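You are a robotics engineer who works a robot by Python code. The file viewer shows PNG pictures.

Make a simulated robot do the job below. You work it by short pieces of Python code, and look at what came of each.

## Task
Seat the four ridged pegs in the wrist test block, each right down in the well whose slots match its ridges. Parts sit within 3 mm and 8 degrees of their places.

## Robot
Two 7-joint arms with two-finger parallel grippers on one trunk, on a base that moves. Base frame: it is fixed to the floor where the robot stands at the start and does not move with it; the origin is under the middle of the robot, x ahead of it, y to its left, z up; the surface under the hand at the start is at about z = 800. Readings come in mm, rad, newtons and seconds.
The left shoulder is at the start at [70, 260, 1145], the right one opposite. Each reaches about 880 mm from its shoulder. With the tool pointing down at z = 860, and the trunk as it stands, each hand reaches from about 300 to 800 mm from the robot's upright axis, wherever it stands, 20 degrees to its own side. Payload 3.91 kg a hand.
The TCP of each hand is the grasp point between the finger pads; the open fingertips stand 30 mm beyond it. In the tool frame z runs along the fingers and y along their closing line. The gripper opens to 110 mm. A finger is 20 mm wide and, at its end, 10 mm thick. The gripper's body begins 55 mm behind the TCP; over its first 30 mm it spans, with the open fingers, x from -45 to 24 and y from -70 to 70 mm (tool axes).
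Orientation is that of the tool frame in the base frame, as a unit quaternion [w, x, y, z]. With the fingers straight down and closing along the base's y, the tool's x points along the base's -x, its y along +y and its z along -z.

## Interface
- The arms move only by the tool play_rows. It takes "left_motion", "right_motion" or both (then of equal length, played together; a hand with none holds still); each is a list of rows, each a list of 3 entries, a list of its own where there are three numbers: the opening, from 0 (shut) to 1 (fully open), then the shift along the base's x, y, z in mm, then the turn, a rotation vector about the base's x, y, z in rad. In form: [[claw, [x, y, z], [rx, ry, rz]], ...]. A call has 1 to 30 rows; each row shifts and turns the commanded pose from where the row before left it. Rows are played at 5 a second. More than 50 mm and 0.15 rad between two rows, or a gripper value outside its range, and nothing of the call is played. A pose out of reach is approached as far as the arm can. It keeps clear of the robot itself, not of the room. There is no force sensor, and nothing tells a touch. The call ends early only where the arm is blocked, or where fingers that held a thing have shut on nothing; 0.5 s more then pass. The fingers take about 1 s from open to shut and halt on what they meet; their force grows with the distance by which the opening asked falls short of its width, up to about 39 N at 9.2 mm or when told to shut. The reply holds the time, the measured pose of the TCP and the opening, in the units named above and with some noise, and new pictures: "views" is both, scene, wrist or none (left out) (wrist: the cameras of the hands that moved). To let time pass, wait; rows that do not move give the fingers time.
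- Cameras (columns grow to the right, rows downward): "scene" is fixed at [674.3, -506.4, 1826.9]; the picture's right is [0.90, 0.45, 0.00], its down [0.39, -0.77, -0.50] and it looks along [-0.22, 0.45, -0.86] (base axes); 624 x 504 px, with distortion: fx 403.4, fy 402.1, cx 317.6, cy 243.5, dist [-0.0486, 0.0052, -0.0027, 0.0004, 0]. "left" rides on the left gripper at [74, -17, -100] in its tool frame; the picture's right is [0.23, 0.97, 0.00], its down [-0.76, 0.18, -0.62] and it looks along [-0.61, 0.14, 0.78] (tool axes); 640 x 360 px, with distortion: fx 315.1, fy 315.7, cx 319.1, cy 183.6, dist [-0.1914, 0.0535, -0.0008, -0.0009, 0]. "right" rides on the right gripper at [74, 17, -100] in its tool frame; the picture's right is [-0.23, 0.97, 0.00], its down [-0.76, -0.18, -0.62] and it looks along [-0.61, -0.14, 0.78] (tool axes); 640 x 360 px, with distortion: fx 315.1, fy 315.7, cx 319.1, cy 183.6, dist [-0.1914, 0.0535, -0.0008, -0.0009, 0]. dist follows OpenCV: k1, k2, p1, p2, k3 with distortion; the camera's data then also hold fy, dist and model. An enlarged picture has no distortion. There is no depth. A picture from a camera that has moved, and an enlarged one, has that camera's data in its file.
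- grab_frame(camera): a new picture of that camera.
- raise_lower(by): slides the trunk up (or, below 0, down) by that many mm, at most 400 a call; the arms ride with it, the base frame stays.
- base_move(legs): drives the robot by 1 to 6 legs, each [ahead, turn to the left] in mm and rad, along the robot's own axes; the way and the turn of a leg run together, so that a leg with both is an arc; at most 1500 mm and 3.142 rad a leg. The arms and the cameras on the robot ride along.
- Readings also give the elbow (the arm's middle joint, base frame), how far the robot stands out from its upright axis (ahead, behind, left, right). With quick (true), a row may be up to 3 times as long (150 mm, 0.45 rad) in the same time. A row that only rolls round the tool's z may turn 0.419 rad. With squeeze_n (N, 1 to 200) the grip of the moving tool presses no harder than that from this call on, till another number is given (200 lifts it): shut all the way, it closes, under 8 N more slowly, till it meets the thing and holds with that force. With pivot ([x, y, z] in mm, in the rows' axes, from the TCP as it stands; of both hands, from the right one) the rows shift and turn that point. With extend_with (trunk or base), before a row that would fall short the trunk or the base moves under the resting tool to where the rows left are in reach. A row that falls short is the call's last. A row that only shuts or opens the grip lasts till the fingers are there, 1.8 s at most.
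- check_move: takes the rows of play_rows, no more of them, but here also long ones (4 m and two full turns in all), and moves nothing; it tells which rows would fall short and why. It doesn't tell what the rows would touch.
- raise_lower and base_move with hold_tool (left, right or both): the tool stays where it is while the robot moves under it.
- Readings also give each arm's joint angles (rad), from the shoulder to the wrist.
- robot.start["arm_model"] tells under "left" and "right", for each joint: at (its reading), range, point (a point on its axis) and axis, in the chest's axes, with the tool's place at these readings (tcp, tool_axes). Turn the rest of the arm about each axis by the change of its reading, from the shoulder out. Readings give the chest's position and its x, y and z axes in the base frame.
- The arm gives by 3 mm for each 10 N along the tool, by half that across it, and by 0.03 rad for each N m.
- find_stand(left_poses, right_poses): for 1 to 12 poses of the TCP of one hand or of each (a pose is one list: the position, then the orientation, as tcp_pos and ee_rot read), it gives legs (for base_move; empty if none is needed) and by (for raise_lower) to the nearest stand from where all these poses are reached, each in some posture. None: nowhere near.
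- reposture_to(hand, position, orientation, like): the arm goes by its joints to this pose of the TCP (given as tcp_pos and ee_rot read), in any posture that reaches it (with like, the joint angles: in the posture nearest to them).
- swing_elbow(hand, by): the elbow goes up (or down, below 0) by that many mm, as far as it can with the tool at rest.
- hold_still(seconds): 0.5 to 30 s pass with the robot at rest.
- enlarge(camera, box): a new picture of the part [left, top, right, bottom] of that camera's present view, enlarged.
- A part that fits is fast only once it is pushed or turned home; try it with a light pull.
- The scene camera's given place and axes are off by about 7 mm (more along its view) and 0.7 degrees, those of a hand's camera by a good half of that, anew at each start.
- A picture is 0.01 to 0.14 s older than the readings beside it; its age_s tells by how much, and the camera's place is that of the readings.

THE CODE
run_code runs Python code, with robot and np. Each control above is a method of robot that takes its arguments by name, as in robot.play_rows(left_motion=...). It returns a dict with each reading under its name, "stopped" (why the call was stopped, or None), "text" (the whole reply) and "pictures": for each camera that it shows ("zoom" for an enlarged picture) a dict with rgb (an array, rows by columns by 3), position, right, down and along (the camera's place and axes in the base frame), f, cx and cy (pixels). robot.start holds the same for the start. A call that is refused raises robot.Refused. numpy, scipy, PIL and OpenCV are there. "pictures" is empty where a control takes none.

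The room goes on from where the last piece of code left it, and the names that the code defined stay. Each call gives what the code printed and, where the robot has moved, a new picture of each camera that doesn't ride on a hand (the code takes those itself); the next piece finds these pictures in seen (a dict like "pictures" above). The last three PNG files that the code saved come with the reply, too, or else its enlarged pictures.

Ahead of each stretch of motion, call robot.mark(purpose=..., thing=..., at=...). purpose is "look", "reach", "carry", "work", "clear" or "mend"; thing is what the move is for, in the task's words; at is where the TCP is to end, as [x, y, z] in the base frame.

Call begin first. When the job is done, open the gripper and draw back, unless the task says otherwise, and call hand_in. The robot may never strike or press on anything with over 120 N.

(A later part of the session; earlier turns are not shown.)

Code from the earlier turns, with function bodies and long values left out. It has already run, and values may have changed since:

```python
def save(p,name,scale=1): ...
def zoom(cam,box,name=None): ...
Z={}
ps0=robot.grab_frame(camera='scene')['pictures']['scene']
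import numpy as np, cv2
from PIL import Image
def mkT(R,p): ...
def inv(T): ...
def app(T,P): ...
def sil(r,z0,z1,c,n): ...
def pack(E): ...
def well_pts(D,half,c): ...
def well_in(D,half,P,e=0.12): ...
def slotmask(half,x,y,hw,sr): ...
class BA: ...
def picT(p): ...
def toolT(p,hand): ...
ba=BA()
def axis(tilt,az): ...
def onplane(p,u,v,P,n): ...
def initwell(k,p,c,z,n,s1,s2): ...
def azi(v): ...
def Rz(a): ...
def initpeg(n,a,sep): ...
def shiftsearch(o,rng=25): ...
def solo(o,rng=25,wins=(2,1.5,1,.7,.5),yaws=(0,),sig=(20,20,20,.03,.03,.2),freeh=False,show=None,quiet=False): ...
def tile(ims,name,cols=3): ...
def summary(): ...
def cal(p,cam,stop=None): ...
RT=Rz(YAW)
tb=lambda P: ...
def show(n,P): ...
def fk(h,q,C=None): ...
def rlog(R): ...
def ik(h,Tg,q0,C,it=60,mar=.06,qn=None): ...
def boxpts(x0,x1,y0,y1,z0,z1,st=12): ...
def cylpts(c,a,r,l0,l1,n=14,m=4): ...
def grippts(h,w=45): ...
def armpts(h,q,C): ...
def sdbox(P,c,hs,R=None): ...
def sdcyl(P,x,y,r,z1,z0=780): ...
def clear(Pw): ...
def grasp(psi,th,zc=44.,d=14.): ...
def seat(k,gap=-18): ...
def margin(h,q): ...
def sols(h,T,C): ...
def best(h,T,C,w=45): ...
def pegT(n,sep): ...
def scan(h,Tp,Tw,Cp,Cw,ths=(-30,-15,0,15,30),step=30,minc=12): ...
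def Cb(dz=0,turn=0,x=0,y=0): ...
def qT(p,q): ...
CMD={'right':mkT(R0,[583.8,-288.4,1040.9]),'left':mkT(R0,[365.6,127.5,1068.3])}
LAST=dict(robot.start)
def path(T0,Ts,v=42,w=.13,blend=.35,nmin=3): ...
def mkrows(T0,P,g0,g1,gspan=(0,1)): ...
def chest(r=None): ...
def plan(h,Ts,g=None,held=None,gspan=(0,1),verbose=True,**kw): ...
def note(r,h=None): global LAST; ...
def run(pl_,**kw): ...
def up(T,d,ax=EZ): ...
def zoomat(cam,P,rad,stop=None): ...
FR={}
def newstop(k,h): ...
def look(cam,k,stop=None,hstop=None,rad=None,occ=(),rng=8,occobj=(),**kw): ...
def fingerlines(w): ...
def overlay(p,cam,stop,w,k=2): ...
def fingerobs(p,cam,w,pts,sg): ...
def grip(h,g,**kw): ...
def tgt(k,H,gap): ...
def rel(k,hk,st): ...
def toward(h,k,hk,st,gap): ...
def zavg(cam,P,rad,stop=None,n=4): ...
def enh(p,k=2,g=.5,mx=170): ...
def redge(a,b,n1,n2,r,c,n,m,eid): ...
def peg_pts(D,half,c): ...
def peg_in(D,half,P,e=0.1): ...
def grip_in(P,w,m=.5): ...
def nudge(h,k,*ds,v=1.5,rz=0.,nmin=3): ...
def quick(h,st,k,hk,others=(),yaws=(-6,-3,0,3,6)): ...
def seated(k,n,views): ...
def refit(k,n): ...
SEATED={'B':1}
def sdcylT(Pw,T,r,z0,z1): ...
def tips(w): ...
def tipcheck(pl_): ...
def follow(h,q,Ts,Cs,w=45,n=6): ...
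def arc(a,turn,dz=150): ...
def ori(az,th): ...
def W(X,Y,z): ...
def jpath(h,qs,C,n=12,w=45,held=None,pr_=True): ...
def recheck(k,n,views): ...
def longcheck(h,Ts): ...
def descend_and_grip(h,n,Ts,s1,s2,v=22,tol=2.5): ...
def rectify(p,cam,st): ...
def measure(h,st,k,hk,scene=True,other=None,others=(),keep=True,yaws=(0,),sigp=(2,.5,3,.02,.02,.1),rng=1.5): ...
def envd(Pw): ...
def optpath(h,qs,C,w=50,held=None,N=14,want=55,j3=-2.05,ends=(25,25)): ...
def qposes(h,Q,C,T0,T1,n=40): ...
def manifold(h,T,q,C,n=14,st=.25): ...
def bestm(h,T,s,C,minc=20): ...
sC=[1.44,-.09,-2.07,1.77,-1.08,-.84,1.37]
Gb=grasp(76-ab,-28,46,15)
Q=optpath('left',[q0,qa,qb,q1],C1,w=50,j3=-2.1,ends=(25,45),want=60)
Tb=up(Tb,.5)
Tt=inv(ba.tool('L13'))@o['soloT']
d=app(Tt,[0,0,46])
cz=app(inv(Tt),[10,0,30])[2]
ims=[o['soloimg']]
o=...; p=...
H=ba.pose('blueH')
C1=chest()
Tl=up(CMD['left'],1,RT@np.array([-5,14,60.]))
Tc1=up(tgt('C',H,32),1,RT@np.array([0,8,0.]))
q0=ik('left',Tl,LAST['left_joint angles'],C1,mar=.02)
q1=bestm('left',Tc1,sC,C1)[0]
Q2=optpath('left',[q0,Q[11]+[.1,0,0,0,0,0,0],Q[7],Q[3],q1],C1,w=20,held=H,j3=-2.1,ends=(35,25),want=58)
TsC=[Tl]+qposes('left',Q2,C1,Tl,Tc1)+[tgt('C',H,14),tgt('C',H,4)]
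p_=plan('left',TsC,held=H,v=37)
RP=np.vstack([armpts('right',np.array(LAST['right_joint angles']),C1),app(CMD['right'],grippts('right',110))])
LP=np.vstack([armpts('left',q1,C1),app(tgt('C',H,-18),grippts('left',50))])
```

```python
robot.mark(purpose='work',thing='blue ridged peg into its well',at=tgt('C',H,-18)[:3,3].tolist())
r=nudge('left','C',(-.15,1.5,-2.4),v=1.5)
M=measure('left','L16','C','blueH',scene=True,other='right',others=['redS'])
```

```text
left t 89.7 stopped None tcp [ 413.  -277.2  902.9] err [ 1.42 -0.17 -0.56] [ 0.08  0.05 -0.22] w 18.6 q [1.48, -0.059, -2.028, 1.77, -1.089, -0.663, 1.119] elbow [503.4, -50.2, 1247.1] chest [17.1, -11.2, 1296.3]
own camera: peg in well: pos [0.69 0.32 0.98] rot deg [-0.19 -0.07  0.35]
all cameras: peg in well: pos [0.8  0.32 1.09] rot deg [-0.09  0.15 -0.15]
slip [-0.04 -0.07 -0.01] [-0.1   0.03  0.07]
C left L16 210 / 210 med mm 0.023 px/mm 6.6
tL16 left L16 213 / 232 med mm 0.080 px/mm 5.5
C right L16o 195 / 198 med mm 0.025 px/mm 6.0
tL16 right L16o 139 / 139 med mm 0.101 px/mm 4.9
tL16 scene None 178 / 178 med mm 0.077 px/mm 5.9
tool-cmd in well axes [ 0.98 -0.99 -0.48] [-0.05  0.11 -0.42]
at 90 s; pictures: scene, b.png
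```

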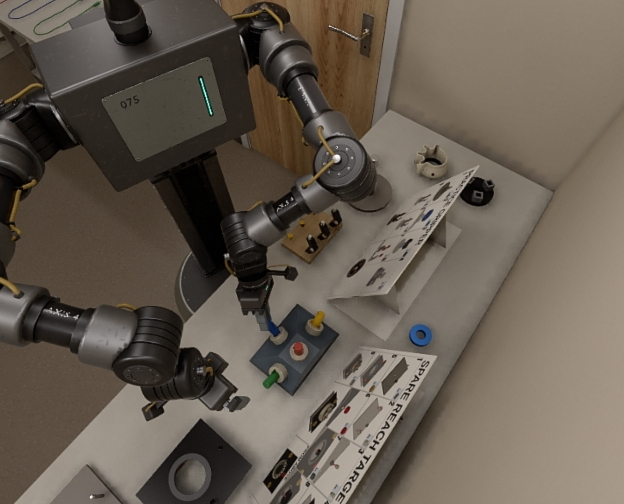

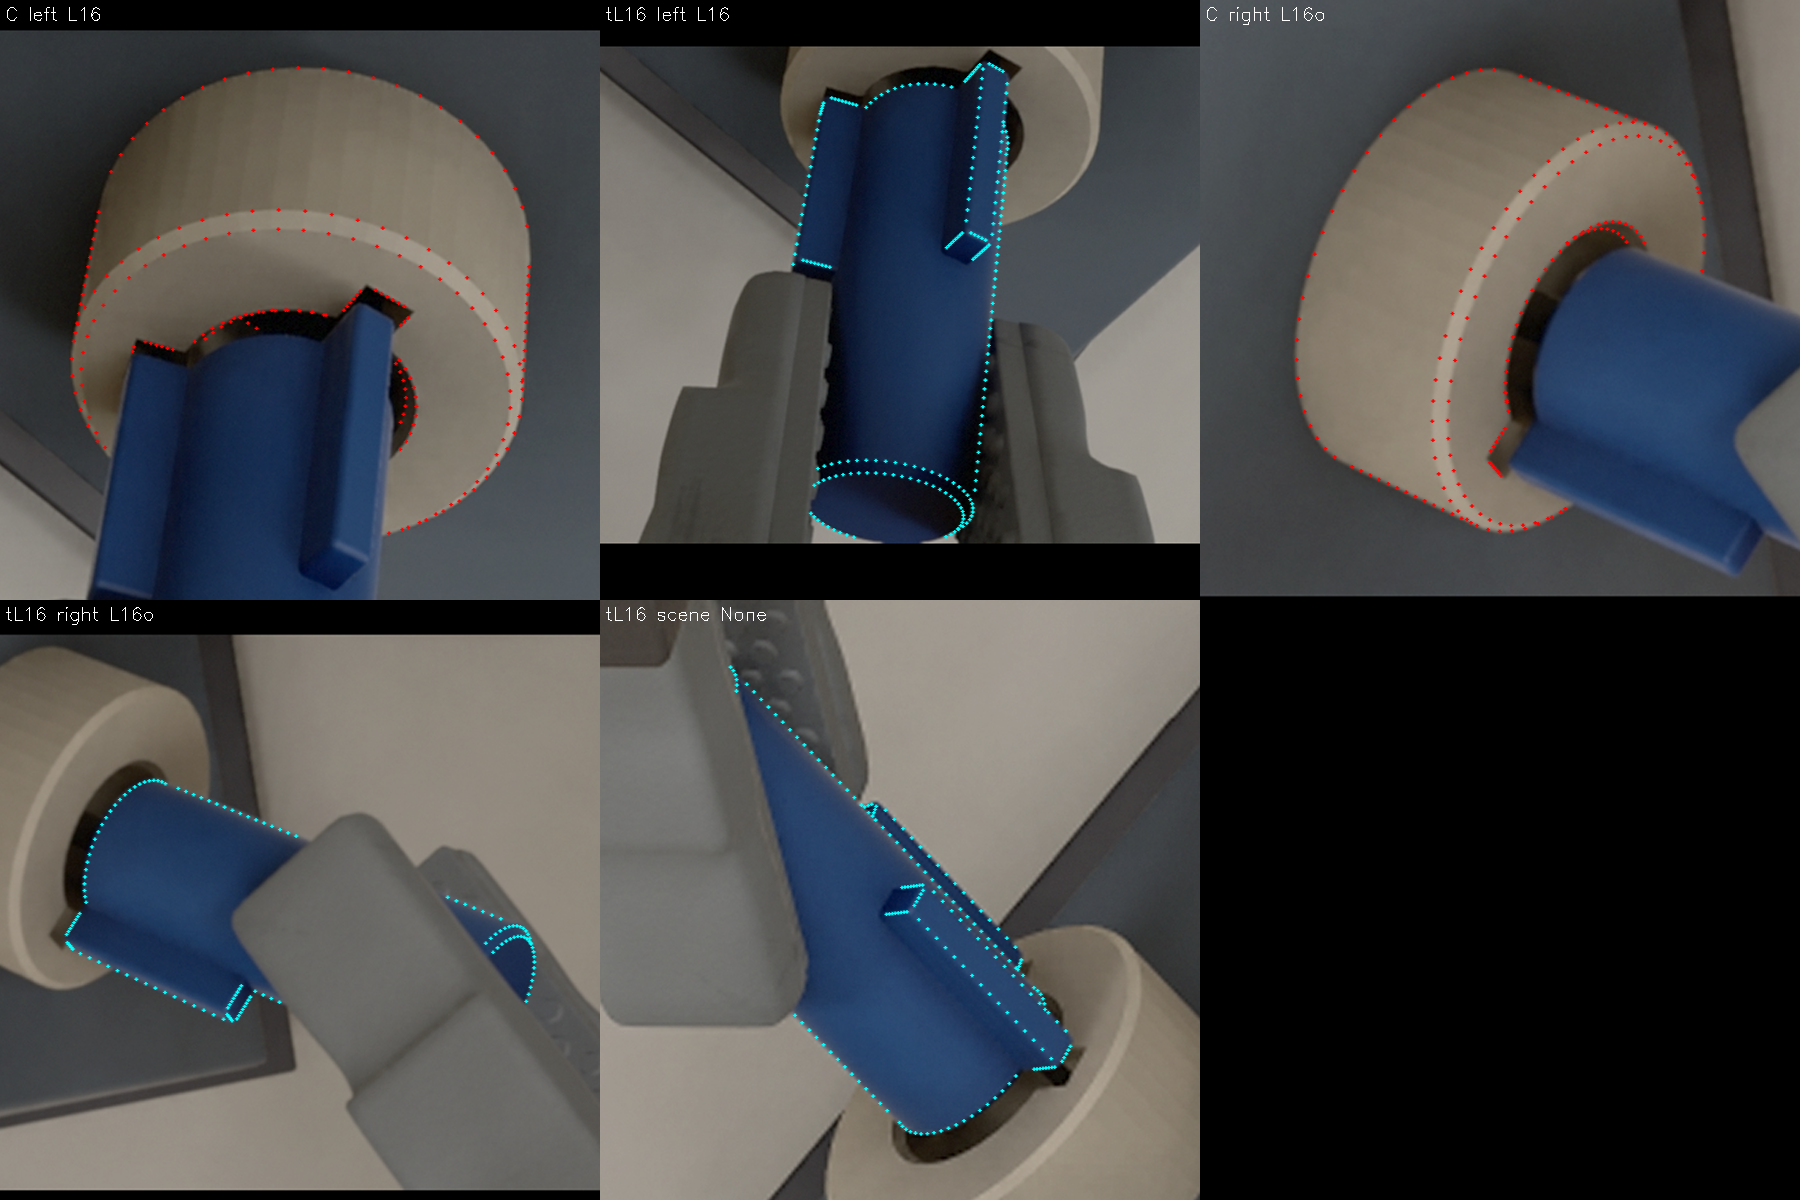

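```python
r=nudge('left','C',(-.85,-.35,-.5),(-.9,-.35,-2.9),v=.9)
M=measure('left','L17','C','blueH',scene=True,other='right',others=['redS'],keep=False,yaws=(-6,-3,0,3,6))
```

```text
left t 91.2 stopped None tcp [ 413.5 -278.   901.3] err [ 0.05  0.37 -0.16] [ 0.08  0.05 -0.22] w 18.6 q [1.475, -0.061, -2.028, 1.759, -1.08, -0.663, 1.107] elbow [506.1, -55.2, 1243.4] chest [17.1, -11.1, 1296.3]
own camera: peg in well: pos [-0.95  0.66 -1.71] rot deg [-0.24 -0.06  0.35]
all cameras: peg in well: pos [-0.68  0.6  -1.49] rot deg [-0.15  0.07 -0.25]
slip [-0.01 -0.01 -0.02] [-0.08 -0.04 -0.05]
C left L17 209 / 210 med mm 0.021 px/mm 6.7
tL17 left L17 201 / 213 med mm 0.085 px/mm 5.5
C right L17o 177 / 182 med mm 0.026 px/mm 6.0
tL17 right L17o 113 / 113 med mm 0.122 px/mm 5.0
tL17 scene None 157 / 157 med mm 0.057 px/mm 5.9
tool-cmd in well axes [ 0.38 -0.38 -0.14] [-0.02  0.08 -0.48]
at 91 s; pictures: scene, b.png
```

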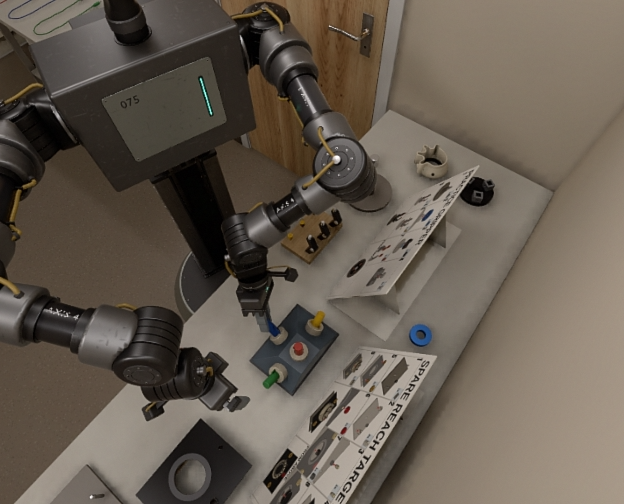

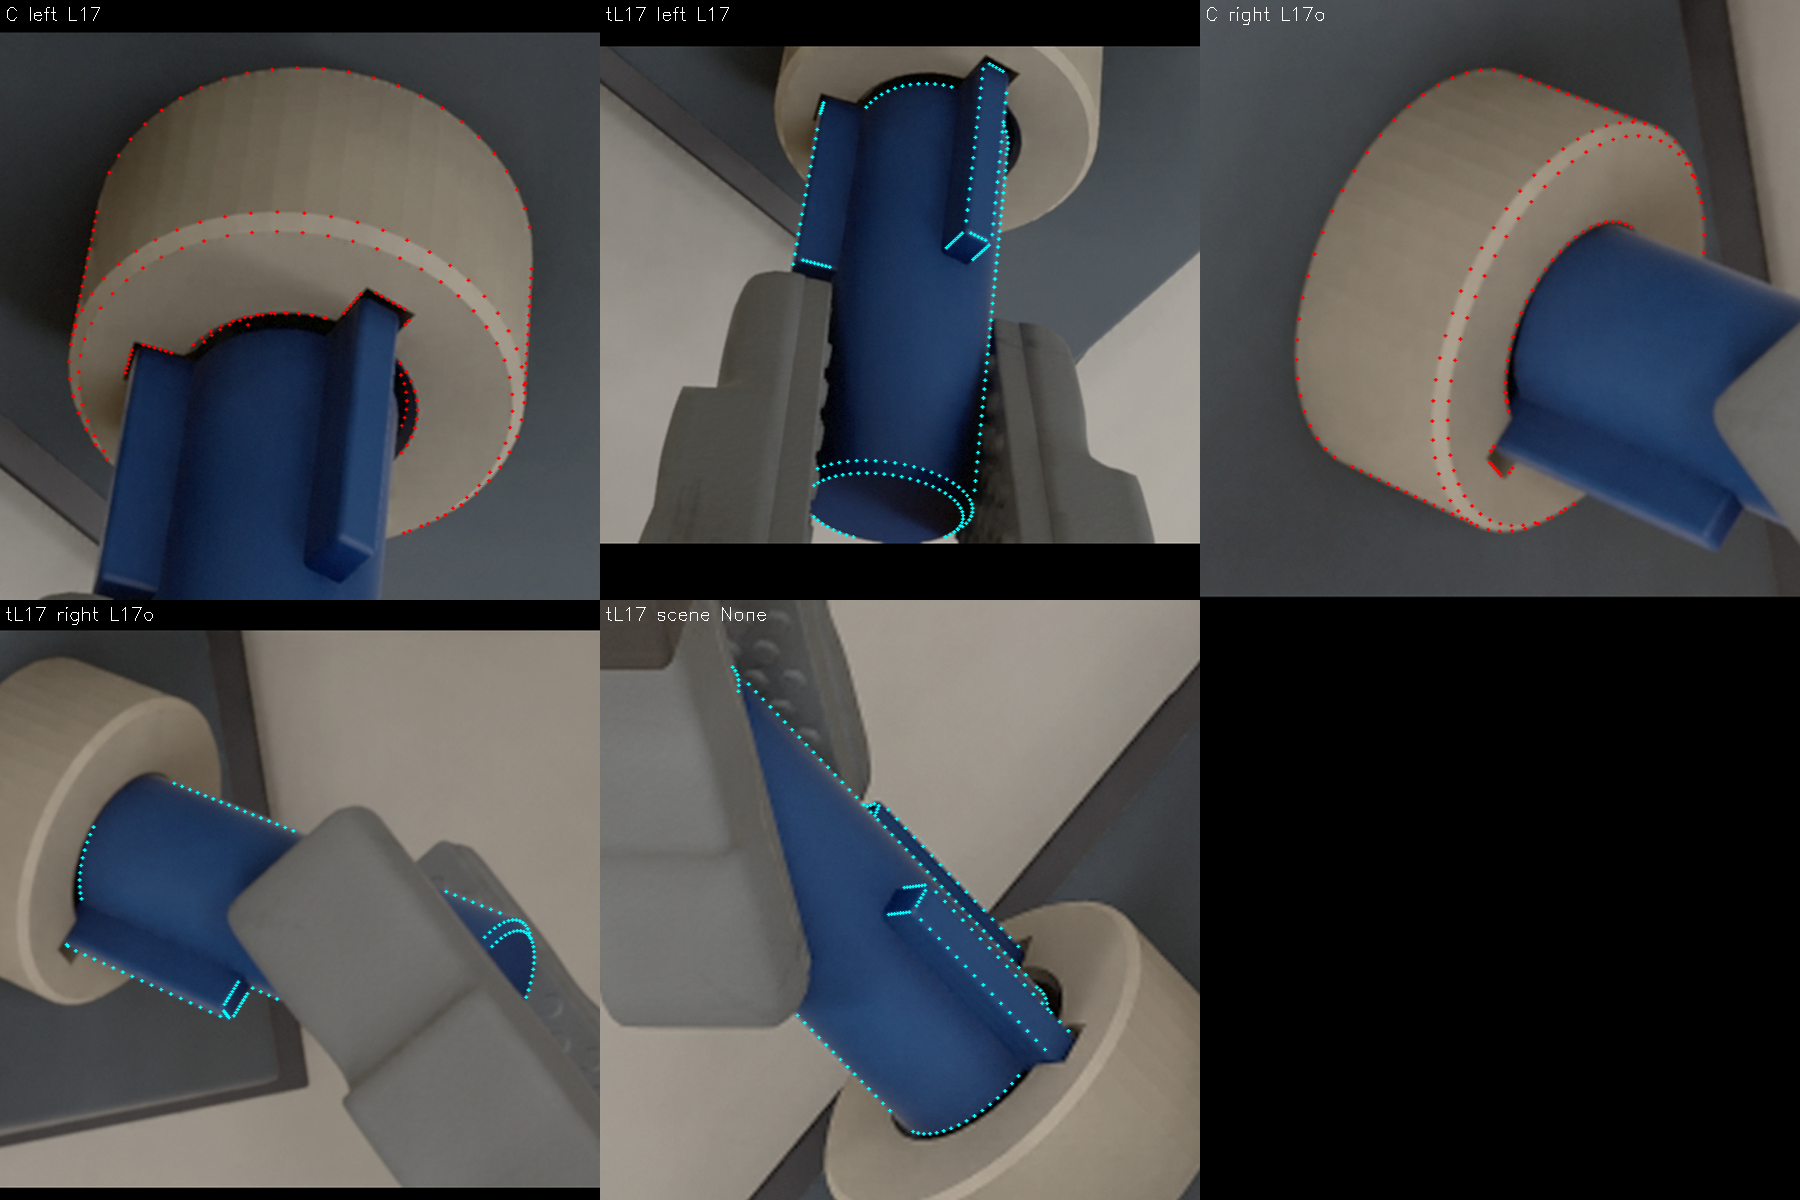

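```python
r=nudge('left','C',(.45,-.35,-2),(.45,-.1,-18.7),v=3)
M=measure('left','L18','C','blueH',scene=True,other='right',others=['redS'],keep=False)
```

```text
left t 93.2 stopped None tcp [ 427.1 -279.   889.4] err [0.42 1.47 1.  ] [ 0.08  0.05 -0.22] w 18.6 q [1.459, -0.044, -2.051, 1.712, -1.018, -0.656, 1.03] elbow [506.4, -46.5, 1240.8] chest [15.1, -10.4, 1295.3]
own camera: peg in well: pos [ -0.97   0.38 -18.46] rot deg [-0.25  0.04  0.5 ]
all cameras: peg in well: pos [ -0.31   0.3  -18.21] rot deg [-0.1  -0.03 -0.5 ]
slip [ 0.16  0.03 -0.04] [-0.06 -0.15 -0.47]
C left L18 202 / 203 med mm 0.024 px/mm 6.9
tL18 left L18 136 / 143 med mm 0.094 px/mm 5.5
C right L18o 181 / 181 med mm 0.020 px/mm 6.0
tL18 right L18o 79 / 79 med mm 0.071 px/mm 5.0
tL18 scene None 78 / 78 med mm 0.083 px/mm 5.9
tool-cmd in well axes [ 0.15 -0.64  1.85] [ 0.01  0.08 -0.31]
at 93 s; pictures: scene, b.png
```

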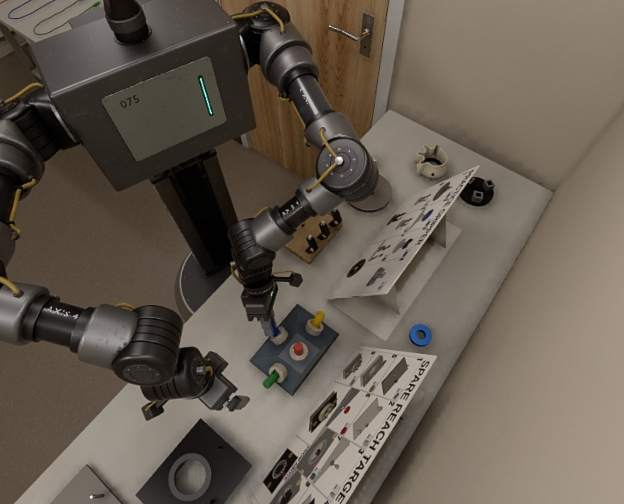

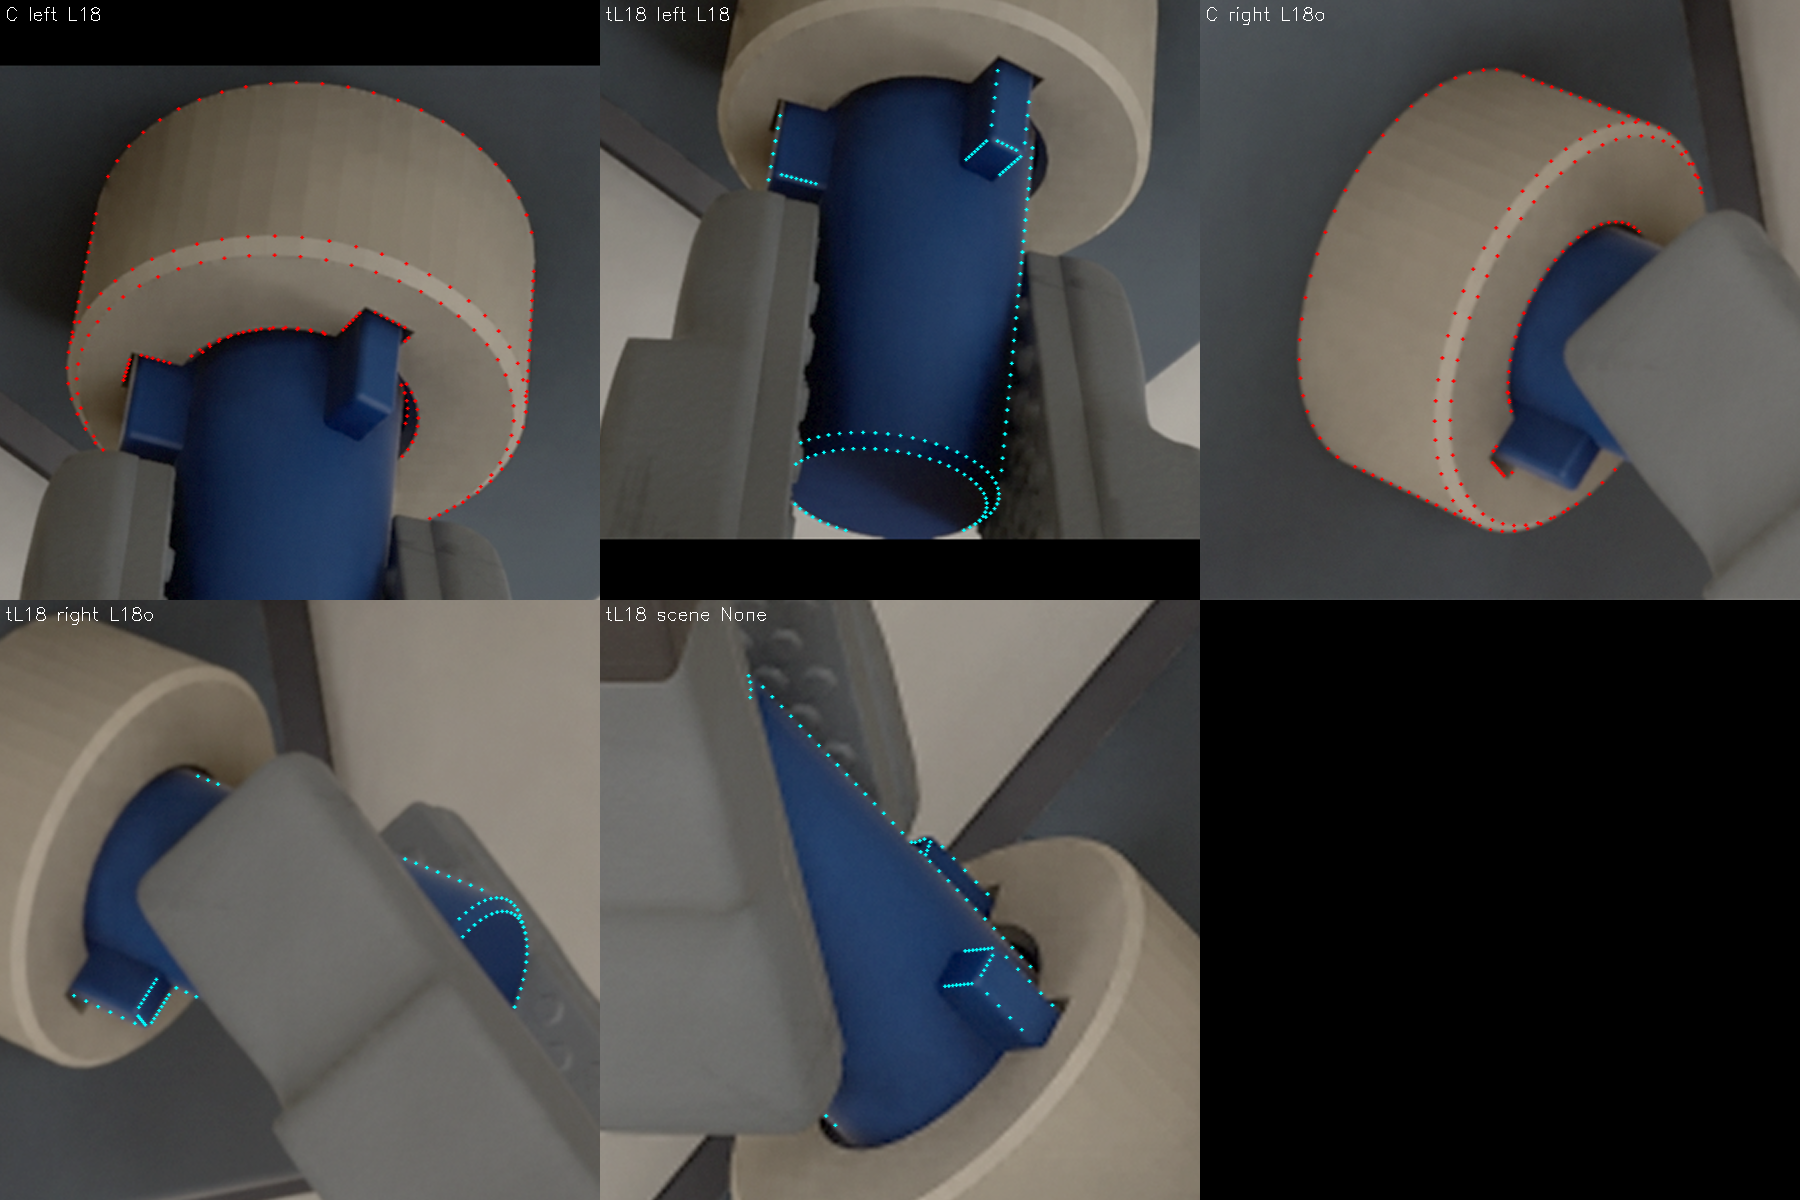

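```python
SEATED['C']=1
T1=up(CMD['left'],-55,CMD['left'][:3,2]); T2=up(T1,1,RT@np.array([-5,95,70.]))
robot.mark(purpose='clear',thing='blue ridged peg',at=T2[:3,3].tolist())
grip('left',.44)
p_=plan('left',[T1,T2],g=1.,gspan=(.3,1),v=32); tipcheck(p_)
if robot.check_move(left_motion=p_[1])['text']=='every row is in reach':
    r=run(p_)
    for s,h in(('L19','left'),('R26','right')): p=newstop(s,h); ba.sig['st_'+s][:]=[2,2,4,.004,.004,.004]
    save(FR['L19'],'a.png',2)
    ba.newobj('blueS','peg',seat('C')@mkT(np.eye(3),[-.2,.6,0]),hk='blue',sig=(2,2,4,.05,.05,.05))
    oo=[(x,None) for x in('greenS','redS','yellowS','blueS')]
    new=[look('right',k,'R26',quiet=True,occobj=oo) for k in 'BCA']+[look('left',k,'L19',quiet=True,occobj=oo) for k in 'C']; ba.solve(it=2); ba.report(new)
    ims=[]
    for k,n in(('B','greenS'),('A','redS'),('D','yellowS'),('C','blueS')):
        recheck(k,n,[('scene',None),('right','R26')]); ims.append(cv2.resize(np.array(Image.open('b.png')),(900,450),interpolation=cv2.INTER_AREA))
    tile(ims,'b.png',2)
```

```text
left t 94.1 stopped None tcp [ 427.7 -281.5  886.7] err [ 1.02 -1.03 -1.7 ] [ 0.08 -0.03 -0.09] w 48.6 q [1.456, -0.044, -2.053, 1.707, -1.012, -0.658, 1.025] elbow [507.6, -47.3, 1236.7] chest [16.6, -11.3, 1293.2]
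8 rows; clear: 12pegC 27pegC 54pegC 76pegC 99pegC 86stand 76stand 70stand q [ 1.73  0.12 -1.97  2.31 -1.31 -0.61  1.51]
every row is in reach
tips 10pegC 11pegC 31pegC 52pegC 75pegC 93stand 79stand 70stand
left t 96.1 stopped None tcp [ 423.3 -167.3 1005.6] err [ 0.47 -0.75 -1.33] [-0.09  0.36 -0.31] w 109.6 q [1.773, 0.11, -2.039, 2.307, -1.218, -0.613, 1.489] elbow [538.0, 0.1, 1357.7] chest [16.2, -11.7, 1295.7]
    cam [ 1.36 -0.53 -1.29] [ 0.02  0.05 -0.3 ]
    read [ 0.47 -0.75 -1.33] [-0.09  0.36 -0.31]
    fk [ 1.02 -0.5  -0.68] [-0.04  0.19 -0.18]
    cam [-1.83 -0.18 -0.34] [-0.2   0.34  0.08]
    read [-2.  -0.1 -0.2] [-0.33  0.44 -0.02]
    fk [-1.17 -1.09 -0.56] [-0.23  0.27 -0.06]
B right R26 211 / 214 med mm 0.023 px/mm 5.4
C right R26 186 / 188 med mm 0.021 px/mm 5.4
A right R26 197 / 207 med mm 0.034 px/mm 5.5
C left L19 181 / 183 med mm 0.024 px/mm 5.2
greenS in B [ -0.32  -0.62 -16.9 ] [-4.94  2.59  1.1 ]
greenS scene None 207 / 209 med mm 0.044 px/mm 6.1
greenS right R26 196 / 203 med mm 0.094 px/mm 4.1
off at foot 1.30, at middle 2.20 mm; angle 5.68
redS in A [  0.62  -0.27 -18.29] [ 0.09 -0.19  0.96]
redS scene None 197 / 197 med mm 0.040 px/mm 6.2
redS right R26 202 / 202 med mm 0.066 px/mm 4.4
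off at foot 0.74, at middle 0.68 mm; angle 0.99
yellowS in D [ -0.64  -0.35 -18.12] [-0.06 -0.18  0.35]
yellowS scene None 202 / 204 med mm 0.044 px/mm 5.8
yellowS right R26 142 / 142 med mm 0.061 px/mm 4.7
off at foot 0.74, at middle 0.80 mm; angle 0.40
blueS in C [  0.15  -0.04 -17.88] [-1.6  -0.91  0.23]
blueS scene None 203 / 203 med mm 0.061 px/mm 5.9
blueS right R26 177 / 178 med mm 0.100 px/mm 4.4
off at foot 0.20, at middle 0.79 mm; angle 1.85
at 96 s; pictures: scene, a.png, b.png
```

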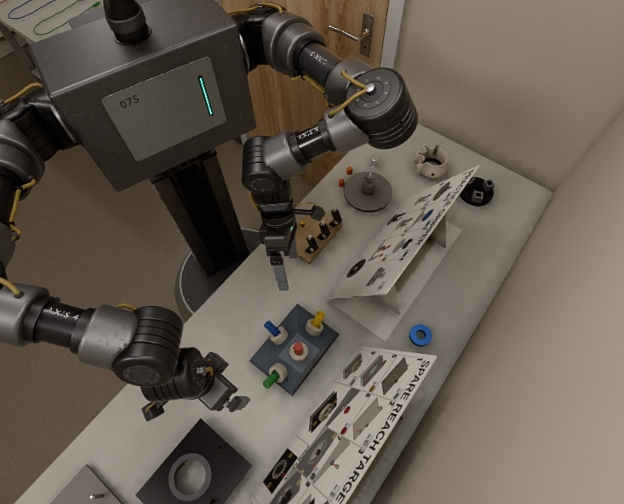

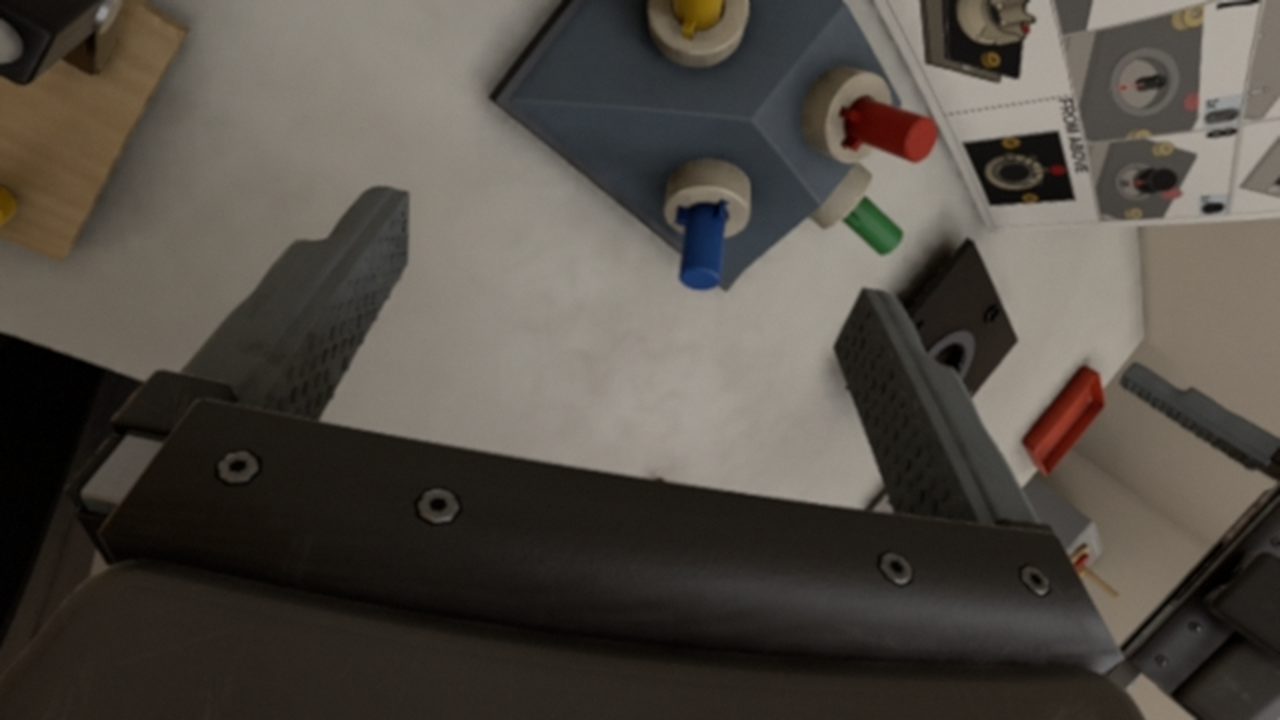

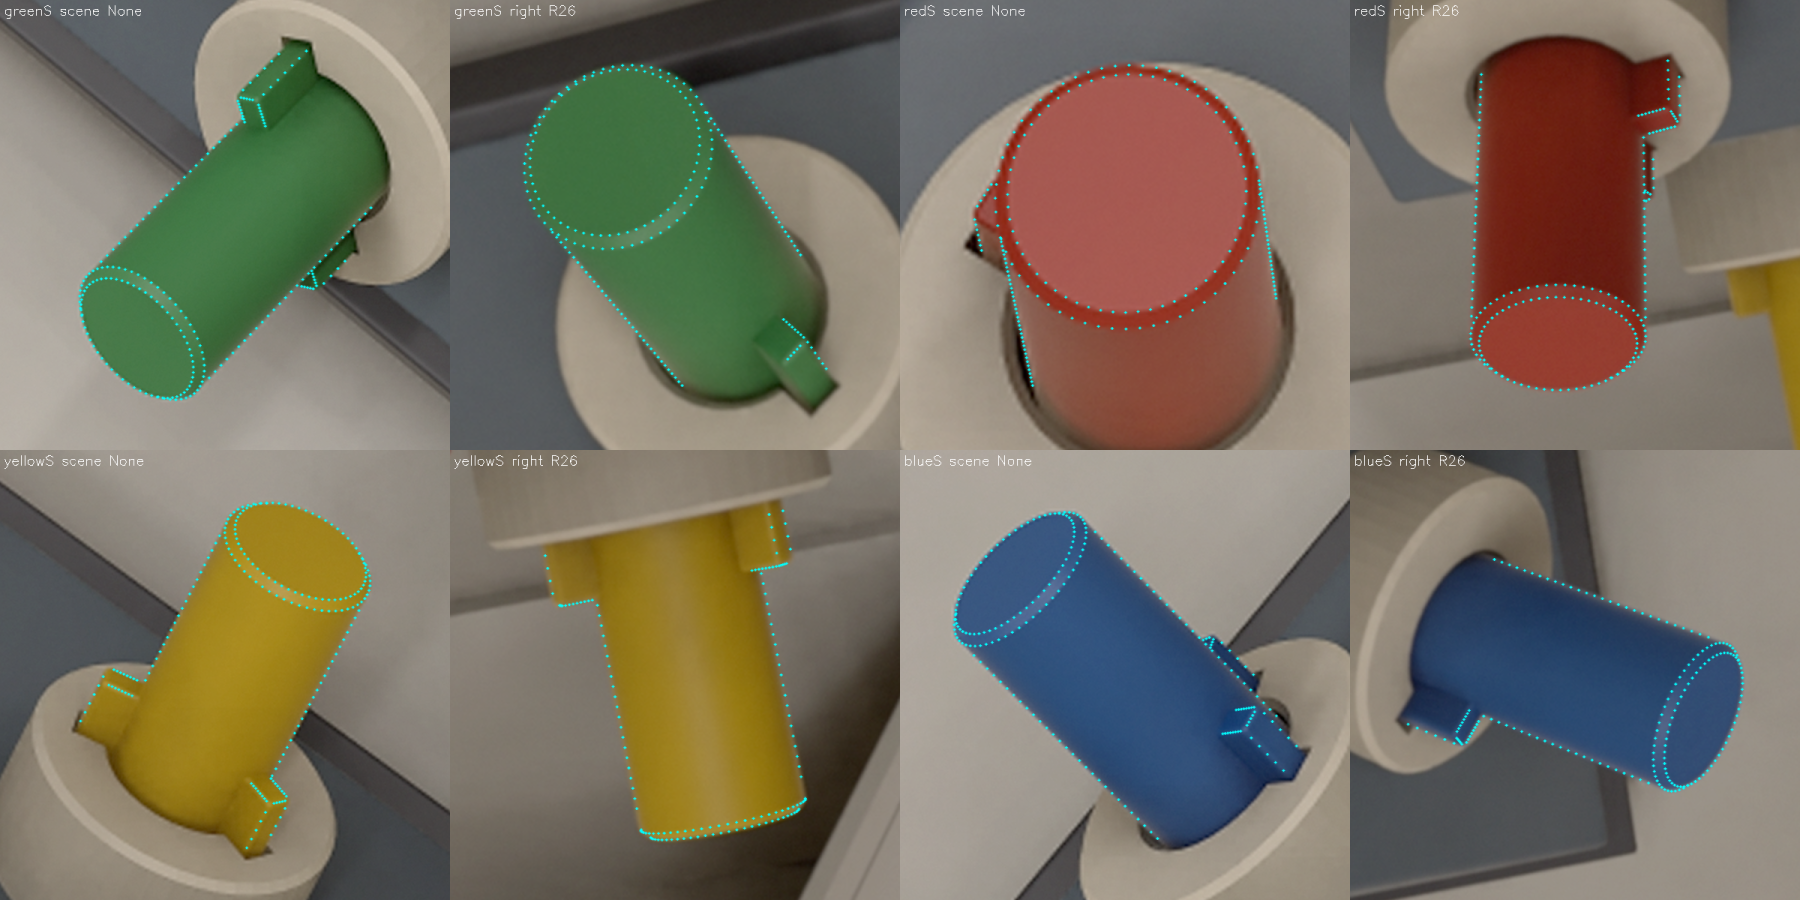

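```python
r=robot.hold_still(seconds=2); note(r)
for k,n in(('B','greenS'),('C','blueS')): recheck(k,n,[('scene',None),('right','R26')])
a=zoom('scene',[320,90,540,270]); b_=robot.grab_frame(camera='scene')['pictures']['scene']
tile([Z['far0']['rgb'],a['rgb'],ps0['rgb'][:503],b_['rgb'][:503]],'a.png',2)
save(zoom('scene',[240,300,345,400]),'b.png',1.5)
```

```text
left t 98.1 stopped None tcp [ 423.5 -167.4 1005.3] err [ 0.67 -0.85 -1.63] [-0.09  0.36 -0.31] w 109.6 q [1.773, 0.108, -2.04, 2.306, -1.218, -0.613, 1.487] elbow [538.0, 0.1, 1357.7] chest [16.5, -11.5, 1295.7]
right t 98.1 stopped None tcp [ 438.3 -459.9 1039.8] err [-1.7  0.1 -0.2] [-0.33  0.44 -0.02] w 109.8 q [1.822, 0.353, -2.068, 1.422, -1.077, 0.417, 0.789] elbow [201.5, -539.5, 1371.8] chest [16.5, -11.5, 1295.7]
greenS in B [ -0.1   -0.44 -17.1 ] [-4.9   2.57  1.04]
greenS scene None 206 / 209 med mm 0.053 px/mm 6.1
greenS right R26 198 / 204 med mm 0.123 px/mm 4.1
off at foot 1.01, at middle 2.35 mm; angle 5.63
blueS in C [  0.1    0.22 -17.91] [-1.55 -0.87  0.22]
blueS scene None 204 / 204 med mm 0.037 px/mm 5.9
blueS right R26 177 / 178 med mm 0.084 px/mm 4.4
off at foot 0.26, at middle 1.01 mm; angle 1.79
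at 98 s; pictures: scene, a.png, b.png
```

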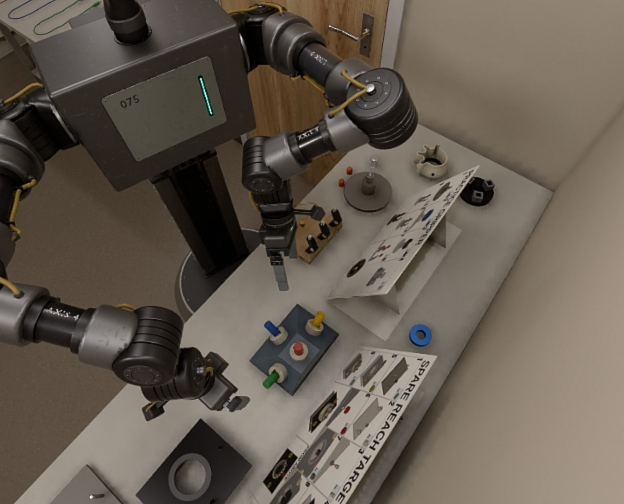

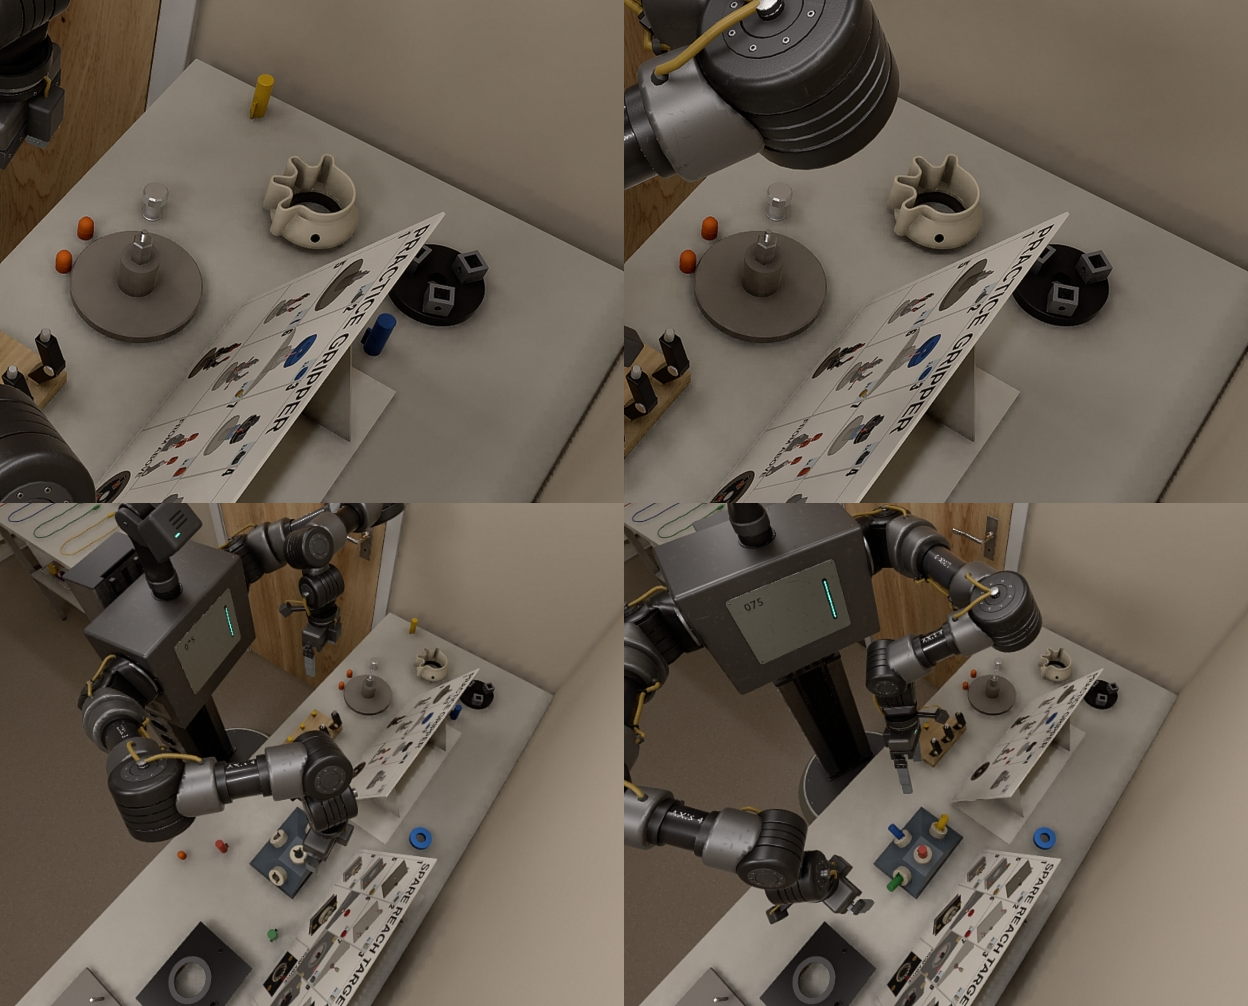

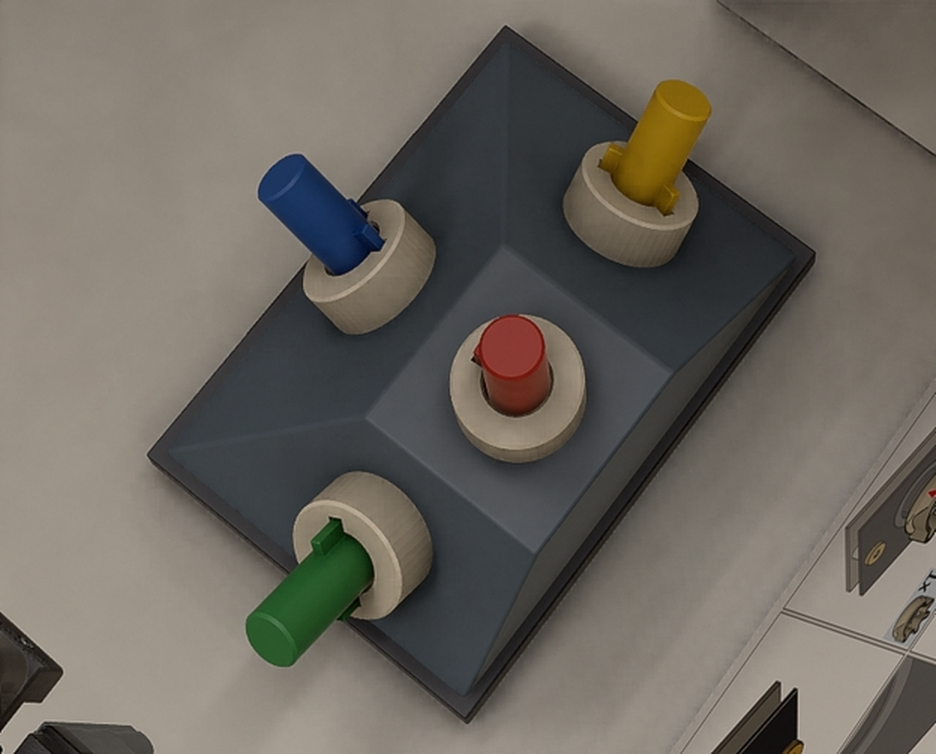

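Request:
hand_in()

```text
Handed in.
```

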